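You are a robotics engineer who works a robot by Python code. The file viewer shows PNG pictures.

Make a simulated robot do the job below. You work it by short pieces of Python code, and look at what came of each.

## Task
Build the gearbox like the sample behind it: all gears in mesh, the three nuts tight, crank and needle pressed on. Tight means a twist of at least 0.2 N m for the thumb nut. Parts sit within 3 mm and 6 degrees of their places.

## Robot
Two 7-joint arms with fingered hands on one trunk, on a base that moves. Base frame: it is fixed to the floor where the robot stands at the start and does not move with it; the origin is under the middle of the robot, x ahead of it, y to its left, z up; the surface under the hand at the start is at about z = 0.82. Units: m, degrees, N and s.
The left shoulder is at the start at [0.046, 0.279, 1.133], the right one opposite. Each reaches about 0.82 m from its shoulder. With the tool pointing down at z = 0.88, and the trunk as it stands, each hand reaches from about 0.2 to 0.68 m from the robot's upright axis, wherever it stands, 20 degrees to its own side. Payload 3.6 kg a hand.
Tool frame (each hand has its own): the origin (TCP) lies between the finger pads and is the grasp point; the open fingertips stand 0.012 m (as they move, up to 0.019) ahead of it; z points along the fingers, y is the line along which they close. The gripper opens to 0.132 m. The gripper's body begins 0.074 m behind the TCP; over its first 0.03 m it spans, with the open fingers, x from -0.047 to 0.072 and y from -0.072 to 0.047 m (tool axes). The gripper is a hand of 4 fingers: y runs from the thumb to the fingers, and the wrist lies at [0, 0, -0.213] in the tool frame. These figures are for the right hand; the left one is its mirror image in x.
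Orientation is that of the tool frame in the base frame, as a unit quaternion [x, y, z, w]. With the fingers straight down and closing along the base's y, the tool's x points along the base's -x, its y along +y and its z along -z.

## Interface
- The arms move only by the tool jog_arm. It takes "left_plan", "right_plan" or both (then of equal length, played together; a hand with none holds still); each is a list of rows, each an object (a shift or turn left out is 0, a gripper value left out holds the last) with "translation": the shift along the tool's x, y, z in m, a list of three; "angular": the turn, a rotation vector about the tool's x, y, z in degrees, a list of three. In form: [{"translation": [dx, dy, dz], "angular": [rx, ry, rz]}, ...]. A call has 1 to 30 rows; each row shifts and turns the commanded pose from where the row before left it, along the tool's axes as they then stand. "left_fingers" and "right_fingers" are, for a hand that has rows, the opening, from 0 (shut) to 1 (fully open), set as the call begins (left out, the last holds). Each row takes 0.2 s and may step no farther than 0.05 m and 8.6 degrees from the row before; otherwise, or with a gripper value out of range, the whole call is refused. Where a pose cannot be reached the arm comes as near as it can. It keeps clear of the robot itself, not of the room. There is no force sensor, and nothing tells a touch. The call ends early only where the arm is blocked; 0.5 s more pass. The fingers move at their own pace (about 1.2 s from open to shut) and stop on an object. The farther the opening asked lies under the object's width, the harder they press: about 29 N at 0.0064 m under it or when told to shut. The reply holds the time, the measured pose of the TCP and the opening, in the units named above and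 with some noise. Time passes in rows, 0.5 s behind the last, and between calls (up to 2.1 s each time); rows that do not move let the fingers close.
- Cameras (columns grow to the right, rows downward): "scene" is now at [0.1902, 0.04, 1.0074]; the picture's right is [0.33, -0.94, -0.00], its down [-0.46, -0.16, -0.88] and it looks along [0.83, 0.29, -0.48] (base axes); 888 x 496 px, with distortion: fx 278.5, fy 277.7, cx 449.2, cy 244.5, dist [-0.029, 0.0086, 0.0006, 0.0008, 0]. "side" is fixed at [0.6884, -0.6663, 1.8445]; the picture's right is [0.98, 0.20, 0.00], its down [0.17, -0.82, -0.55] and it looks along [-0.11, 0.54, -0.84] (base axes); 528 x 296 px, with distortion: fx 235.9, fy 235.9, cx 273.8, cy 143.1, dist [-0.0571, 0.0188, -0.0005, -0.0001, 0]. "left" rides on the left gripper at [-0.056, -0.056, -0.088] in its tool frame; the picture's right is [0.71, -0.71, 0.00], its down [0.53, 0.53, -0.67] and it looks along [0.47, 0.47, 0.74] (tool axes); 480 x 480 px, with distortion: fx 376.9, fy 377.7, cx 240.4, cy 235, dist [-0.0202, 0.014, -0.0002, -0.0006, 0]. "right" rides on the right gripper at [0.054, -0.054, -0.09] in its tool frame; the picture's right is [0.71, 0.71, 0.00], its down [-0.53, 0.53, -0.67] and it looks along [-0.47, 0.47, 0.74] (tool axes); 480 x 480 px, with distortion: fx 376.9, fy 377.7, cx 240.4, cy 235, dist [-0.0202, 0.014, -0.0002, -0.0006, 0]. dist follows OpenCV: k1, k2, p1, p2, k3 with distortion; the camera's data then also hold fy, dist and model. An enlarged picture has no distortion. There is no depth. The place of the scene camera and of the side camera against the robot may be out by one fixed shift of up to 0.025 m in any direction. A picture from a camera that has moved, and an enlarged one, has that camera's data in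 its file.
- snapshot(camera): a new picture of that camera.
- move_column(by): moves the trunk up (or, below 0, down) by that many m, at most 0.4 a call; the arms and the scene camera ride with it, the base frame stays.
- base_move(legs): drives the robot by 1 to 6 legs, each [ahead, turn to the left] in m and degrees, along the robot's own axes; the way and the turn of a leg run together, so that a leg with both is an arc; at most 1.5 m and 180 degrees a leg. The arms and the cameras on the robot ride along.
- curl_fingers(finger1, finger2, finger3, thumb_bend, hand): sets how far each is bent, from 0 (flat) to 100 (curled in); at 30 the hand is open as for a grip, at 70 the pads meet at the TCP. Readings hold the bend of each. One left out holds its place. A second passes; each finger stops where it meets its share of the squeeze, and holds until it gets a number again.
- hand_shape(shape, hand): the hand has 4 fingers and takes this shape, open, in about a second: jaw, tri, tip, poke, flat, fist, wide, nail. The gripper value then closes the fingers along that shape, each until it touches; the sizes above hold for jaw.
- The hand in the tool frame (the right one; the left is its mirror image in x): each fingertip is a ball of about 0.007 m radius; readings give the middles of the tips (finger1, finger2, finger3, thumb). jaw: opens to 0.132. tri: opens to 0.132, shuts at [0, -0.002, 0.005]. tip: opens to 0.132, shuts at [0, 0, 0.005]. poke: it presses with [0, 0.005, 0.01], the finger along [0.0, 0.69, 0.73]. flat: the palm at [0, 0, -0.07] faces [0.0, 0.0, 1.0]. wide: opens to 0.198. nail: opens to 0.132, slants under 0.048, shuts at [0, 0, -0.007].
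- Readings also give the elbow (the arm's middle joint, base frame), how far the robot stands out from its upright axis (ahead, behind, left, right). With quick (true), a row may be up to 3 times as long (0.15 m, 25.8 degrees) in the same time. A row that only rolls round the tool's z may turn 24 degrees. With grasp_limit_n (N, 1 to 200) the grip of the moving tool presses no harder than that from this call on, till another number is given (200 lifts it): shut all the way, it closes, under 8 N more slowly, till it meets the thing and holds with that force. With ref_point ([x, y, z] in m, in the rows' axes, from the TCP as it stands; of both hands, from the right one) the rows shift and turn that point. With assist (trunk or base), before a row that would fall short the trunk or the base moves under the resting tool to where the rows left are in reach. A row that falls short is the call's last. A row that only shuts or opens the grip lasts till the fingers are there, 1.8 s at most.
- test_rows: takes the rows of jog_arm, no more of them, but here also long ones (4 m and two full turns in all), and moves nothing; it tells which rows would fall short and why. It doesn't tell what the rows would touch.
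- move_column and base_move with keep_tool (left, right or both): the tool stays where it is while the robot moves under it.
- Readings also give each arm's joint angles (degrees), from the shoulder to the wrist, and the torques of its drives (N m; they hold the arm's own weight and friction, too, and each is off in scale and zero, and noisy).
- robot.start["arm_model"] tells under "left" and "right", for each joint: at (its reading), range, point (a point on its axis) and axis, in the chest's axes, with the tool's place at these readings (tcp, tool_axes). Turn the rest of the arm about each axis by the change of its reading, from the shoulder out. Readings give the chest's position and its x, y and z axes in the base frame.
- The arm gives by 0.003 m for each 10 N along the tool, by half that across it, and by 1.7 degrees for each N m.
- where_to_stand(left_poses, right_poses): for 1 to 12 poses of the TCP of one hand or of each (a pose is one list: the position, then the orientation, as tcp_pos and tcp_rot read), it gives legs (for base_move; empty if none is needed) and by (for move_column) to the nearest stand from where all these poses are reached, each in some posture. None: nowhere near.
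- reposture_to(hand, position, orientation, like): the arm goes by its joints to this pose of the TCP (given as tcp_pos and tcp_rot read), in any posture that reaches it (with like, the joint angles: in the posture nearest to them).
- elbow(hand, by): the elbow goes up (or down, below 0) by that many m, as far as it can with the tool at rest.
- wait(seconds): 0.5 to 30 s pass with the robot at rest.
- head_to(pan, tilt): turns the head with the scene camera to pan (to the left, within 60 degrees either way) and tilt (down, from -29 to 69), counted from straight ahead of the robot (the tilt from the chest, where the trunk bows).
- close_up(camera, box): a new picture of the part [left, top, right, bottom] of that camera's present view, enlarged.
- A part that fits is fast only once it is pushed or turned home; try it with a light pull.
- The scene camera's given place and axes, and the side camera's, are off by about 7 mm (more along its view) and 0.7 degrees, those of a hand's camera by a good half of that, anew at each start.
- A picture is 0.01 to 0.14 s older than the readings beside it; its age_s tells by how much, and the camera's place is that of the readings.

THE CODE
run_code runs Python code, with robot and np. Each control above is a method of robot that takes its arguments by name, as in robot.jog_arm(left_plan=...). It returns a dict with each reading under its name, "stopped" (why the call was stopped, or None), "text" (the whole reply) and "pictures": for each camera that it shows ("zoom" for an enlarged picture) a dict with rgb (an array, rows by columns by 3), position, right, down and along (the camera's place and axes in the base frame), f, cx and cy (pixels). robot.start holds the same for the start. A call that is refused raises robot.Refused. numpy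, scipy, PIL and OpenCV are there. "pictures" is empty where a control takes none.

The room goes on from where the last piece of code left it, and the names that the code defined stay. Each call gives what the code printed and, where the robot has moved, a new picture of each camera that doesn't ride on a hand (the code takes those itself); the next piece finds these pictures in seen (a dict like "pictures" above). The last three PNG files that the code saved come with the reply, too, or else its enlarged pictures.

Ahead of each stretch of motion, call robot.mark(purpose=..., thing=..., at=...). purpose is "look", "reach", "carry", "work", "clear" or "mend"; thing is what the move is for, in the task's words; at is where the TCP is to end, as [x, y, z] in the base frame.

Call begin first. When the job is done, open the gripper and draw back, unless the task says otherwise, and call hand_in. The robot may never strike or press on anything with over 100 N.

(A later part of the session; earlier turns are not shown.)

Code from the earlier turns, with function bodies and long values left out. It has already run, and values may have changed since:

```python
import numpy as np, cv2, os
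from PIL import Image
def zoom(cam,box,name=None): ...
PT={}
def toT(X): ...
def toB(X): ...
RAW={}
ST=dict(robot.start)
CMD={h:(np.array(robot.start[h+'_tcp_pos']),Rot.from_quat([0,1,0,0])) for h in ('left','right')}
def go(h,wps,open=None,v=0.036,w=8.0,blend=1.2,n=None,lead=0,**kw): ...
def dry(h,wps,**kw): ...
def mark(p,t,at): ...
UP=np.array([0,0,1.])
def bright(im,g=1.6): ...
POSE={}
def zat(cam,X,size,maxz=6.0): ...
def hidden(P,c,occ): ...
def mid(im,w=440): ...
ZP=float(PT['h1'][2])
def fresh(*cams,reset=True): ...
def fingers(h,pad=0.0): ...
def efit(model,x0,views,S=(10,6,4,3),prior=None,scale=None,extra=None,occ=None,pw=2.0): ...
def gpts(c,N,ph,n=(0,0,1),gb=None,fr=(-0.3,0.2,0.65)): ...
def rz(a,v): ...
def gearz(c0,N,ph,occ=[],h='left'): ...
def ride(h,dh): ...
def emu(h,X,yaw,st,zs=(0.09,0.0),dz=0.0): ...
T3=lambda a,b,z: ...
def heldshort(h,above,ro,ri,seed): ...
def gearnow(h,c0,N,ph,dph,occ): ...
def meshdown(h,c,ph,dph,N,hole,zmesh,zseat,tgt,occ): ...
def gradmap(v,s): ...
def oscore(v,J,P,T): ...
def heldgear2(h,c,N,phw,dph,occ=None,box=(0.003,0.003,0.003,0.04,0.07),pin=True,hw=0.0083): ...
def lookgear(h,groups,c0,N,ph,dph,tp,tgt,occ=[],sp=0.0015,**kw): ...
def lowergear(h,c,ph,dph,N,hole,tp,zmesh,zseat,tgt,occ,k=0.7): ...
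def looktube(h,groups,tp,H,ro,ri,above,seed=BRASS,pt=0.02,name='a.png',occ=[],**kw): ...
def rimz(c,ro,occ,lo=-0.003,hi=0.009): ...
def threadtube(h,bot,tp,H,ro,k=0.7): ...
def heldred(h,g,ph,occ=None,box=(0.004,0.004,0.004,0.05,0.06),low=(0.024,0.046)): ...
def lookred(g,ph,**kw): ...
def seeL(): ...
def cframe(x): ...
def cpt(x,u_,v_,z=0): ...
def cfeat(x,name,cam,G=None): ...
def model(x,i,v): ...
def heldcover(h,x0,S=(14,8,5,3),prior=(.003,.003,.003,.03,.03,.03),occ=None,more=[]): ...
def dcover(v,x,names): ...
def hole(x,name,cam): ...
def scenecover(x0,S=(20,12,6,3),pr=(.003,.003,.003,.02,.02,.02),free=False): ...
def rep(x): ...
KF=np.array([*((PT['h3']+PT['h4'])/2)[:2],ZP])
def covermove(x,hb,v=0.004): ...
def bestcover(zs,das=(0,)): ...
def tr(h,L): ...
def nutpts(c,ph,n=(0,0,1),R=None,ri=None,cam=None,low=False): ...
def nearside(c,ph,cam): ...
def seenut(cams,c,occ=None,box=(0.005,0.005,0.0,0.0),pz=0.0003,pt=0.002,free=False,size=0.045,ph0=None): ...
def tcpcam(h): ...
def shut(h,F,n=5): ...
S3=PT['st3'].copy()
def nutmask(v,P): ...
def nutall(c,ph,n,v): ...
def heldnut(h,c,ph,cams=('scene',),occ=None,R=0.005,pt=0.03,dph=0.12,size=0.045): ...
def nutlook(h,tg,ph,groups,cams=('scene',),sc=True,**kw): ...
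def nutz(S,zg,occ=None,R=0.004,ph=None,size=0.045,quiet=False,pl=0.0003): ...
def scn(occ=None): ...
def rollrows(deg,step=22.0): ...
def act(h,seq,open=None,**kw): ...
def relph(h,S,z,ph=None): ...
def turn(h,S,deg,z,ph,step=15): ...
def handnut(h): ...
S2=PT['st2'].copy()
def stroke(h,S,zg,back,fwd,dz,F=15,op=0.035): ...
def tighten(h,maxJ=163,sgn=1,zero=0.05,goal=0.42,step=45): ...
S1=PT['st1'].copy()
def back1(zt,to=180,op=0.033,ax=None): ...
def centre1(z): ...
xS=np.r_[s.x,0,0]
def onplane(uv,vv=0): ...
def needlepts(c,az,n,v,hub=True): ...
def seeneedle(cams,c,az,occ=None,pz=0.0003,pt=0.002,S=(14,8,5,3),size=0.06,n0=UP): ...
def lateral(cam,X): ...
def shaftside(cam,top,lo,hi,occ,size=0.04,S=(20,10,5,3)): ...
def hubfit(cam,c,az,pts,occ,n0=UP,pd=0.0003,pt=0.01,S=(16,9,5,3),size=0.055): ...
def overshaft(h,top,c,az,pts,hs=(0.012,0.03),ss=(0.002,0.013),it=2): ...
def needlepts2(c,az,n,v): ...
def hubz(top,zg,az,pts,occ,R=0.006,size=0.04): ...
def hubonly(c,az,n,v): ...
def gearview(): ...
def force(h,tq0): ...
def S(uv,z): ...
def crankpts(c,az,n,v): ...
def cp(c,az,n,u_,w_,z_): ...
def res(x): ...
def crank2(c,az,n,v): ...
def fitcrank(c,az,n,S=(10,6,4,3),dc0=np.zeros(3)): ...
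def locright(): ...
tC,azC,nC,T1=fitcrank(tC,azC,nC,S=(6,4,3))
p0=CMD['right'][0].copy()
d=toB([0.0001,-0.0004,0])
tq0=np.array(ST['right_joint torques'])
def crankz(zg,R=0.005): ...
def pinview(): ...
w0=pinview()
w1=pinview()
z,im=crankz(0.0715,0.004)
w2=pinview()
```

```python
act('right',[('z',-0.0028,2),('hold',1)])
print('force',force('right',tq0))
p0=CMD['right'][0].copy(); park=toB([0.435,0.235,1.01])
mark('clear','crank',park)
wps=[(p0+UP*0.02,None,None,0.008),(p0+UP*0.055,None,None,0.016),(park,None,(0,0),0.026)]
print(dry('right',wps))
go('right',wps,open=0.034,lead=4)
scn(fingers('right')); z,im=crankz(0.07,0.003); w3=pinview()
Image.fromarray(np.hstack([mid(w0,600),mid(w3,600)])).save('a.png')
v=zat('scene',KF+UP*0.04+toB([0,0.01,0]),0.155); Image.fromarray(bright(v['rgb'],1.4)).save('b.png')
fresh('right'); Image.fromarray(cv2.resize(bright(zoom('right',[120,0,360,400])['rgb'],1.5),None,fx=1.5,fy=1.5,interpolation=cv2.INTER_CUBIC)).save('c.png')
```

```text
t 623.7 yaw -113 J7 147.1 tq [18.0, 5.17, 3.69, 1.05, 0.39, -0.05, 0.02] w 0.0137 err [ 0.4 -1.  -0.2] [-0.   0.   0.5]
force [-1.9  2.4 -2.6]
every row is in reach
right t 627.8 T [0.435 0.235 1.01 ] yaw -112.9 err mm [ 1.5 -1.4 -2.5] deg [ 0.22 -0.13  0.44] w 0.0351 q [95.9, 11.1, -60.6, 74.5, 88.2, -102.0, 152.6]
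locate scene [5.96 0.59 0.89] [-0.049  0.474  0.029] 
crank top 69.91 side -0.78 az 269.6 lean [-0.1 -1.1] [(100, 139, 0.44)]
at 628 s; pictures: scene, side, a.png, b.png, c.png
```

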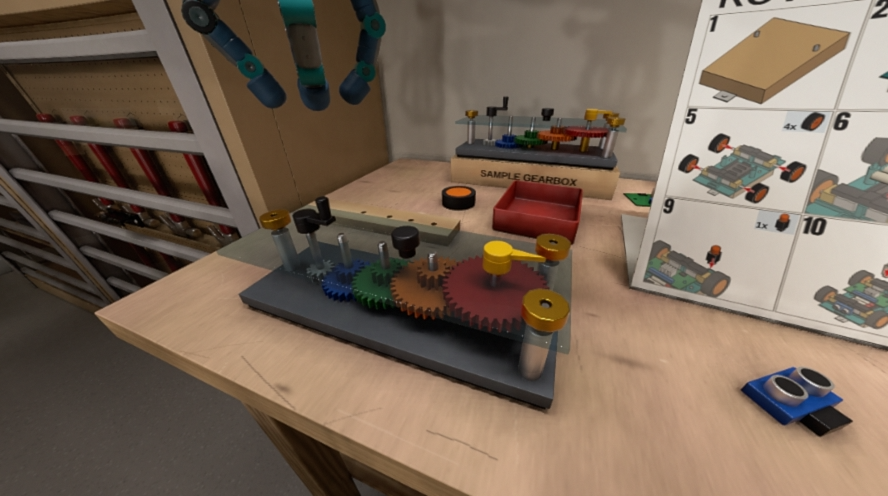

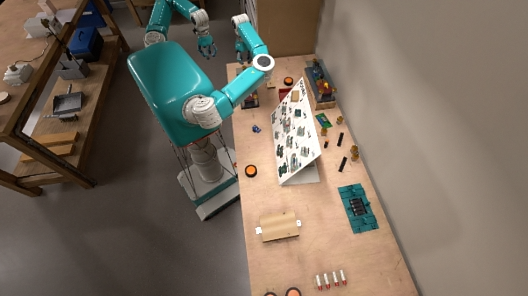

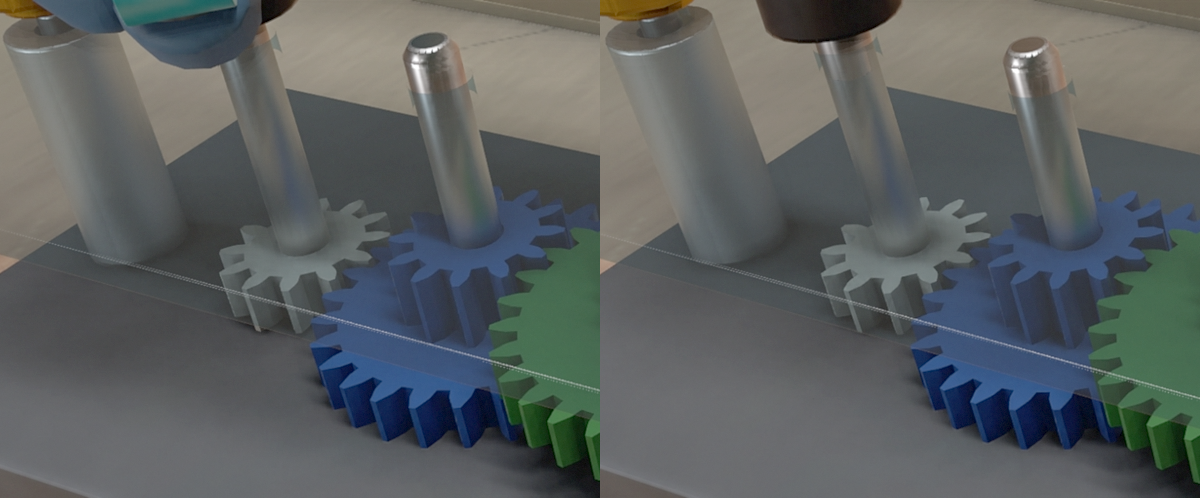

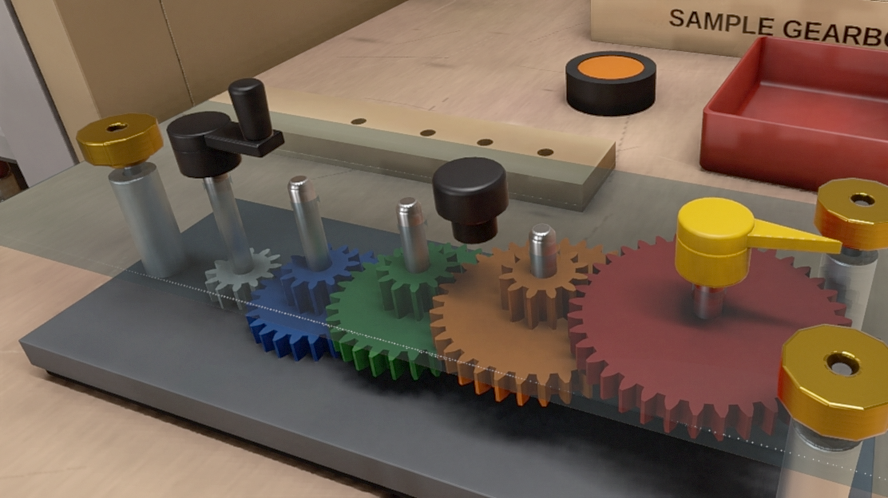

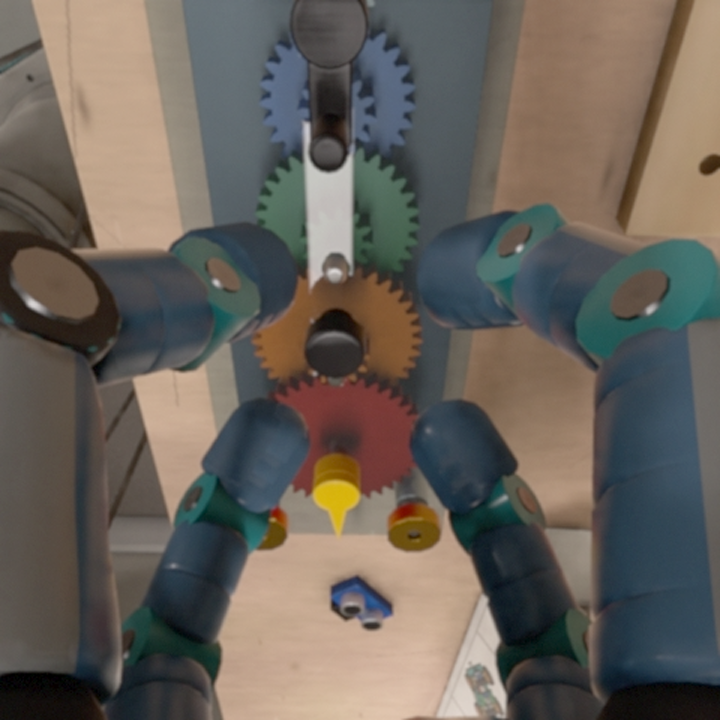

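```python
I=[]
for a_,b_,hz,f_ in (('h1','h2',0.006,0.33),('h2','h3',0.016,0.3),('h3','h4',0.025,0.28),('h4','h5',0.034,0.26)):
    X=PT[a_]*(1-f_)+PT[b_]*f_+UP*hz; I.append(mid(bright(zat('scene',X,0.04)['rgb'],1.6),440)[:440,:440])
Image.fromarray(np.hstack(I)).save('a.png')
for S_ in (S1,S2,S3): nutz(S_,0.0618,None,R=0.0015,pl=0.001)
tN,azN,nN,ims=seeneedle(['scene','right'],np.r_[PT['h5'][:2],ZP+0.070],np.radians(291.83),occ=fingers('right',0.001),pz=0.002,pt=0.02)
print('needle off its shaft hole',toT(tN-PT['h5'])*1000)
xs,ims=bestcover((0,))
# heights of the big gears' top faces from the scene camera
for nm,k,N,hz in (('blue','h2',26,0.0085),('green','h3',30,0.0185),('orange','h4',34,0.0285),('red','h5',38,0.0385)):
    c=PT[k]+UP*hz; v=zat('scene',c,0.06); J=gradmap(v,1.5); d=POSE['scene'][0]-c; d[2]=0; d/=np.linalg.norm(d); B=[]
    for p in np.arange(0,1,0.05)*2*np.pi/N:
        P,T=gpts(c,N,p); kk=(P-c)@d>0.3*0.001*N
        for dz in np.arange(-0.004,0.0041,0.0004): B.append((oscore(v,J,P[kk]+UP*dz,T[kk]),dz))
    print(nm,'top face over plate %.1f'%((hz+max(B)[1])*1000))
fresh('side')
a=cv2.resize(robot.start['pictures']['side']['rgb'][45:296,215:420],None,fx=3.5,fy=3.5,interpolation=cv2.INTER_CUBIC); b=cv2.resize(RAW['side']['rgb'][45:296,215:420],None,fx=3.5,fy=3.5,interpolation=cv2.INTER_CUBIC)
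Image.fromarray(np.hstack([a,b])).save('b.png')
v=zat('scene',cpt(xS,0.015,0,0.04),0.17); v2=zat('scene',KF+UP*0.04+toB([0,0.0,0]),0.175)
Image.fromarray(np.vstack([bright(v['rgb'],1.7),bright(v2['rgb'],1.4)])).save('c.png')
```

```text
nut top 61.71 side -0.28 flat 7.7 lean [-0.4 -0.4] [(85, 109, 0.55)]
nut top 61.94 side -0.18 flat 29.3 lean [0.3 0.1] [(103, 114, 0.51)]
nut top 61.77 side -0.20 flat 22.4 lean [ 0.2 -0.2] [(99, 109, 0.29)]
needle [(57, 96, 0.2), (47, 96, 0.85)] T [0.429  0.0936 0.9072] over plate 69.42 az T 271.6 lean [-0.67 -0.33]
needle off its shaft hole [ 0.9777 -0.3196 69.4739]
scene [(139, 354, 0.37), (131, 318, 0.39), (54, 120, 0.29), (39, 90, 0.64)] [-0.125   0.1587  0.0519]
 foot [0.4277 0.1657 0.8869] head 89.44 lean u,v -0.06 0.48
  hole-post (a,b, bottom over plate): {'st1': [1.1, -1.0, 44.1], 'h1': [0.5, -1.2, 44.1], 'h4': [-0.6, -1.2, 44.2], 'h5': [-1.0, -1.2, 44.3], 'st2': [-1.0, -0.8, 44.6], 'st3': [-0.9, -1.2, 44.0]}
blue top face over plate 8.1
green top face over plate 17.7
orange top face over plate 27.7
red top face over plate 38.1
at 628 s; pictures: a.png, b.png, c.png
```

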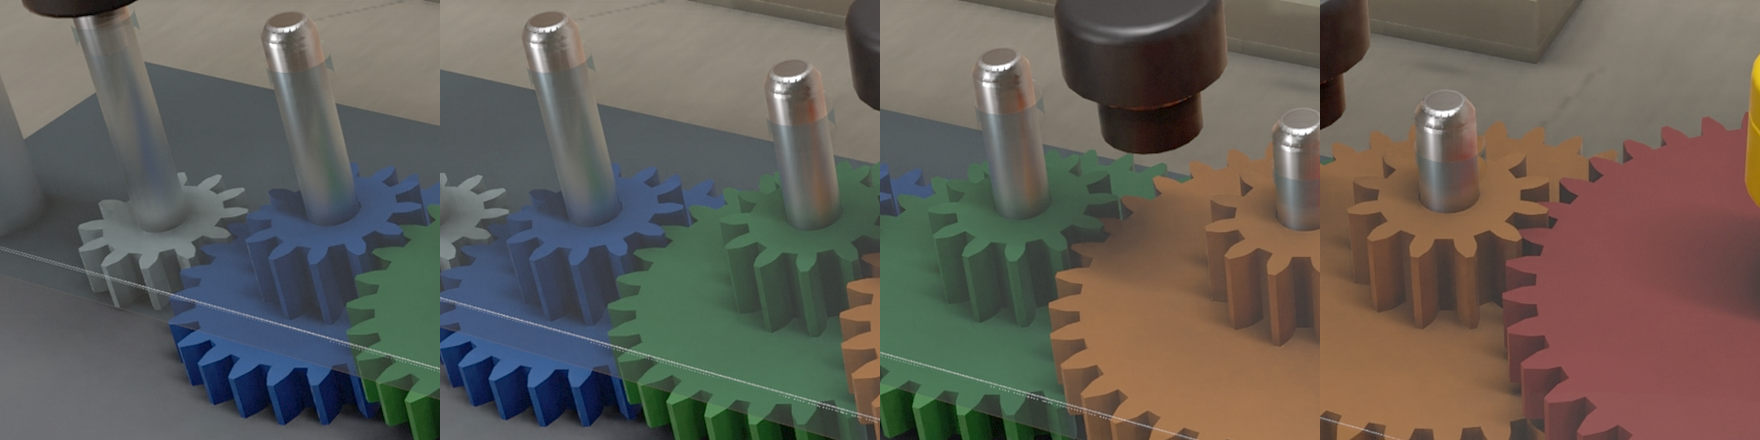

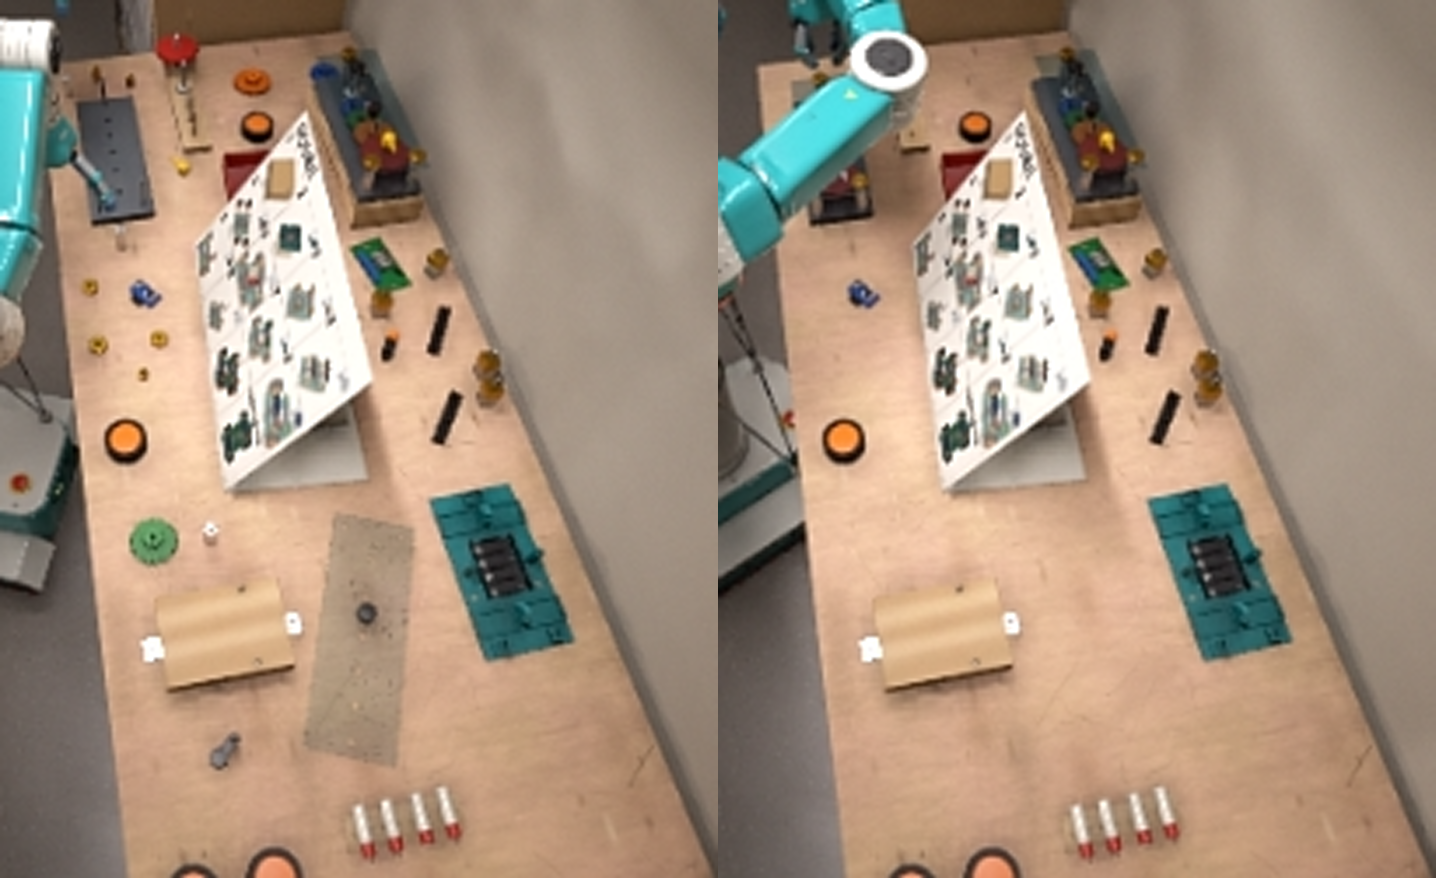

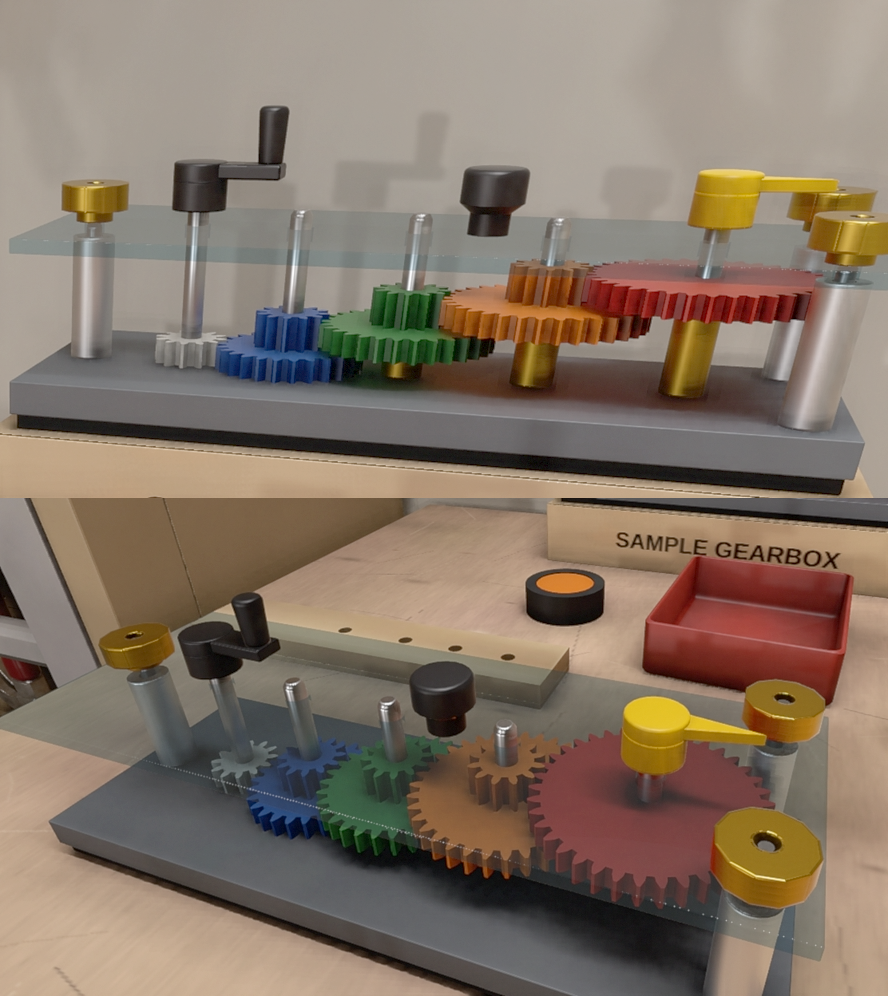

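Request:
hand_in()

```text
Handed in.
```

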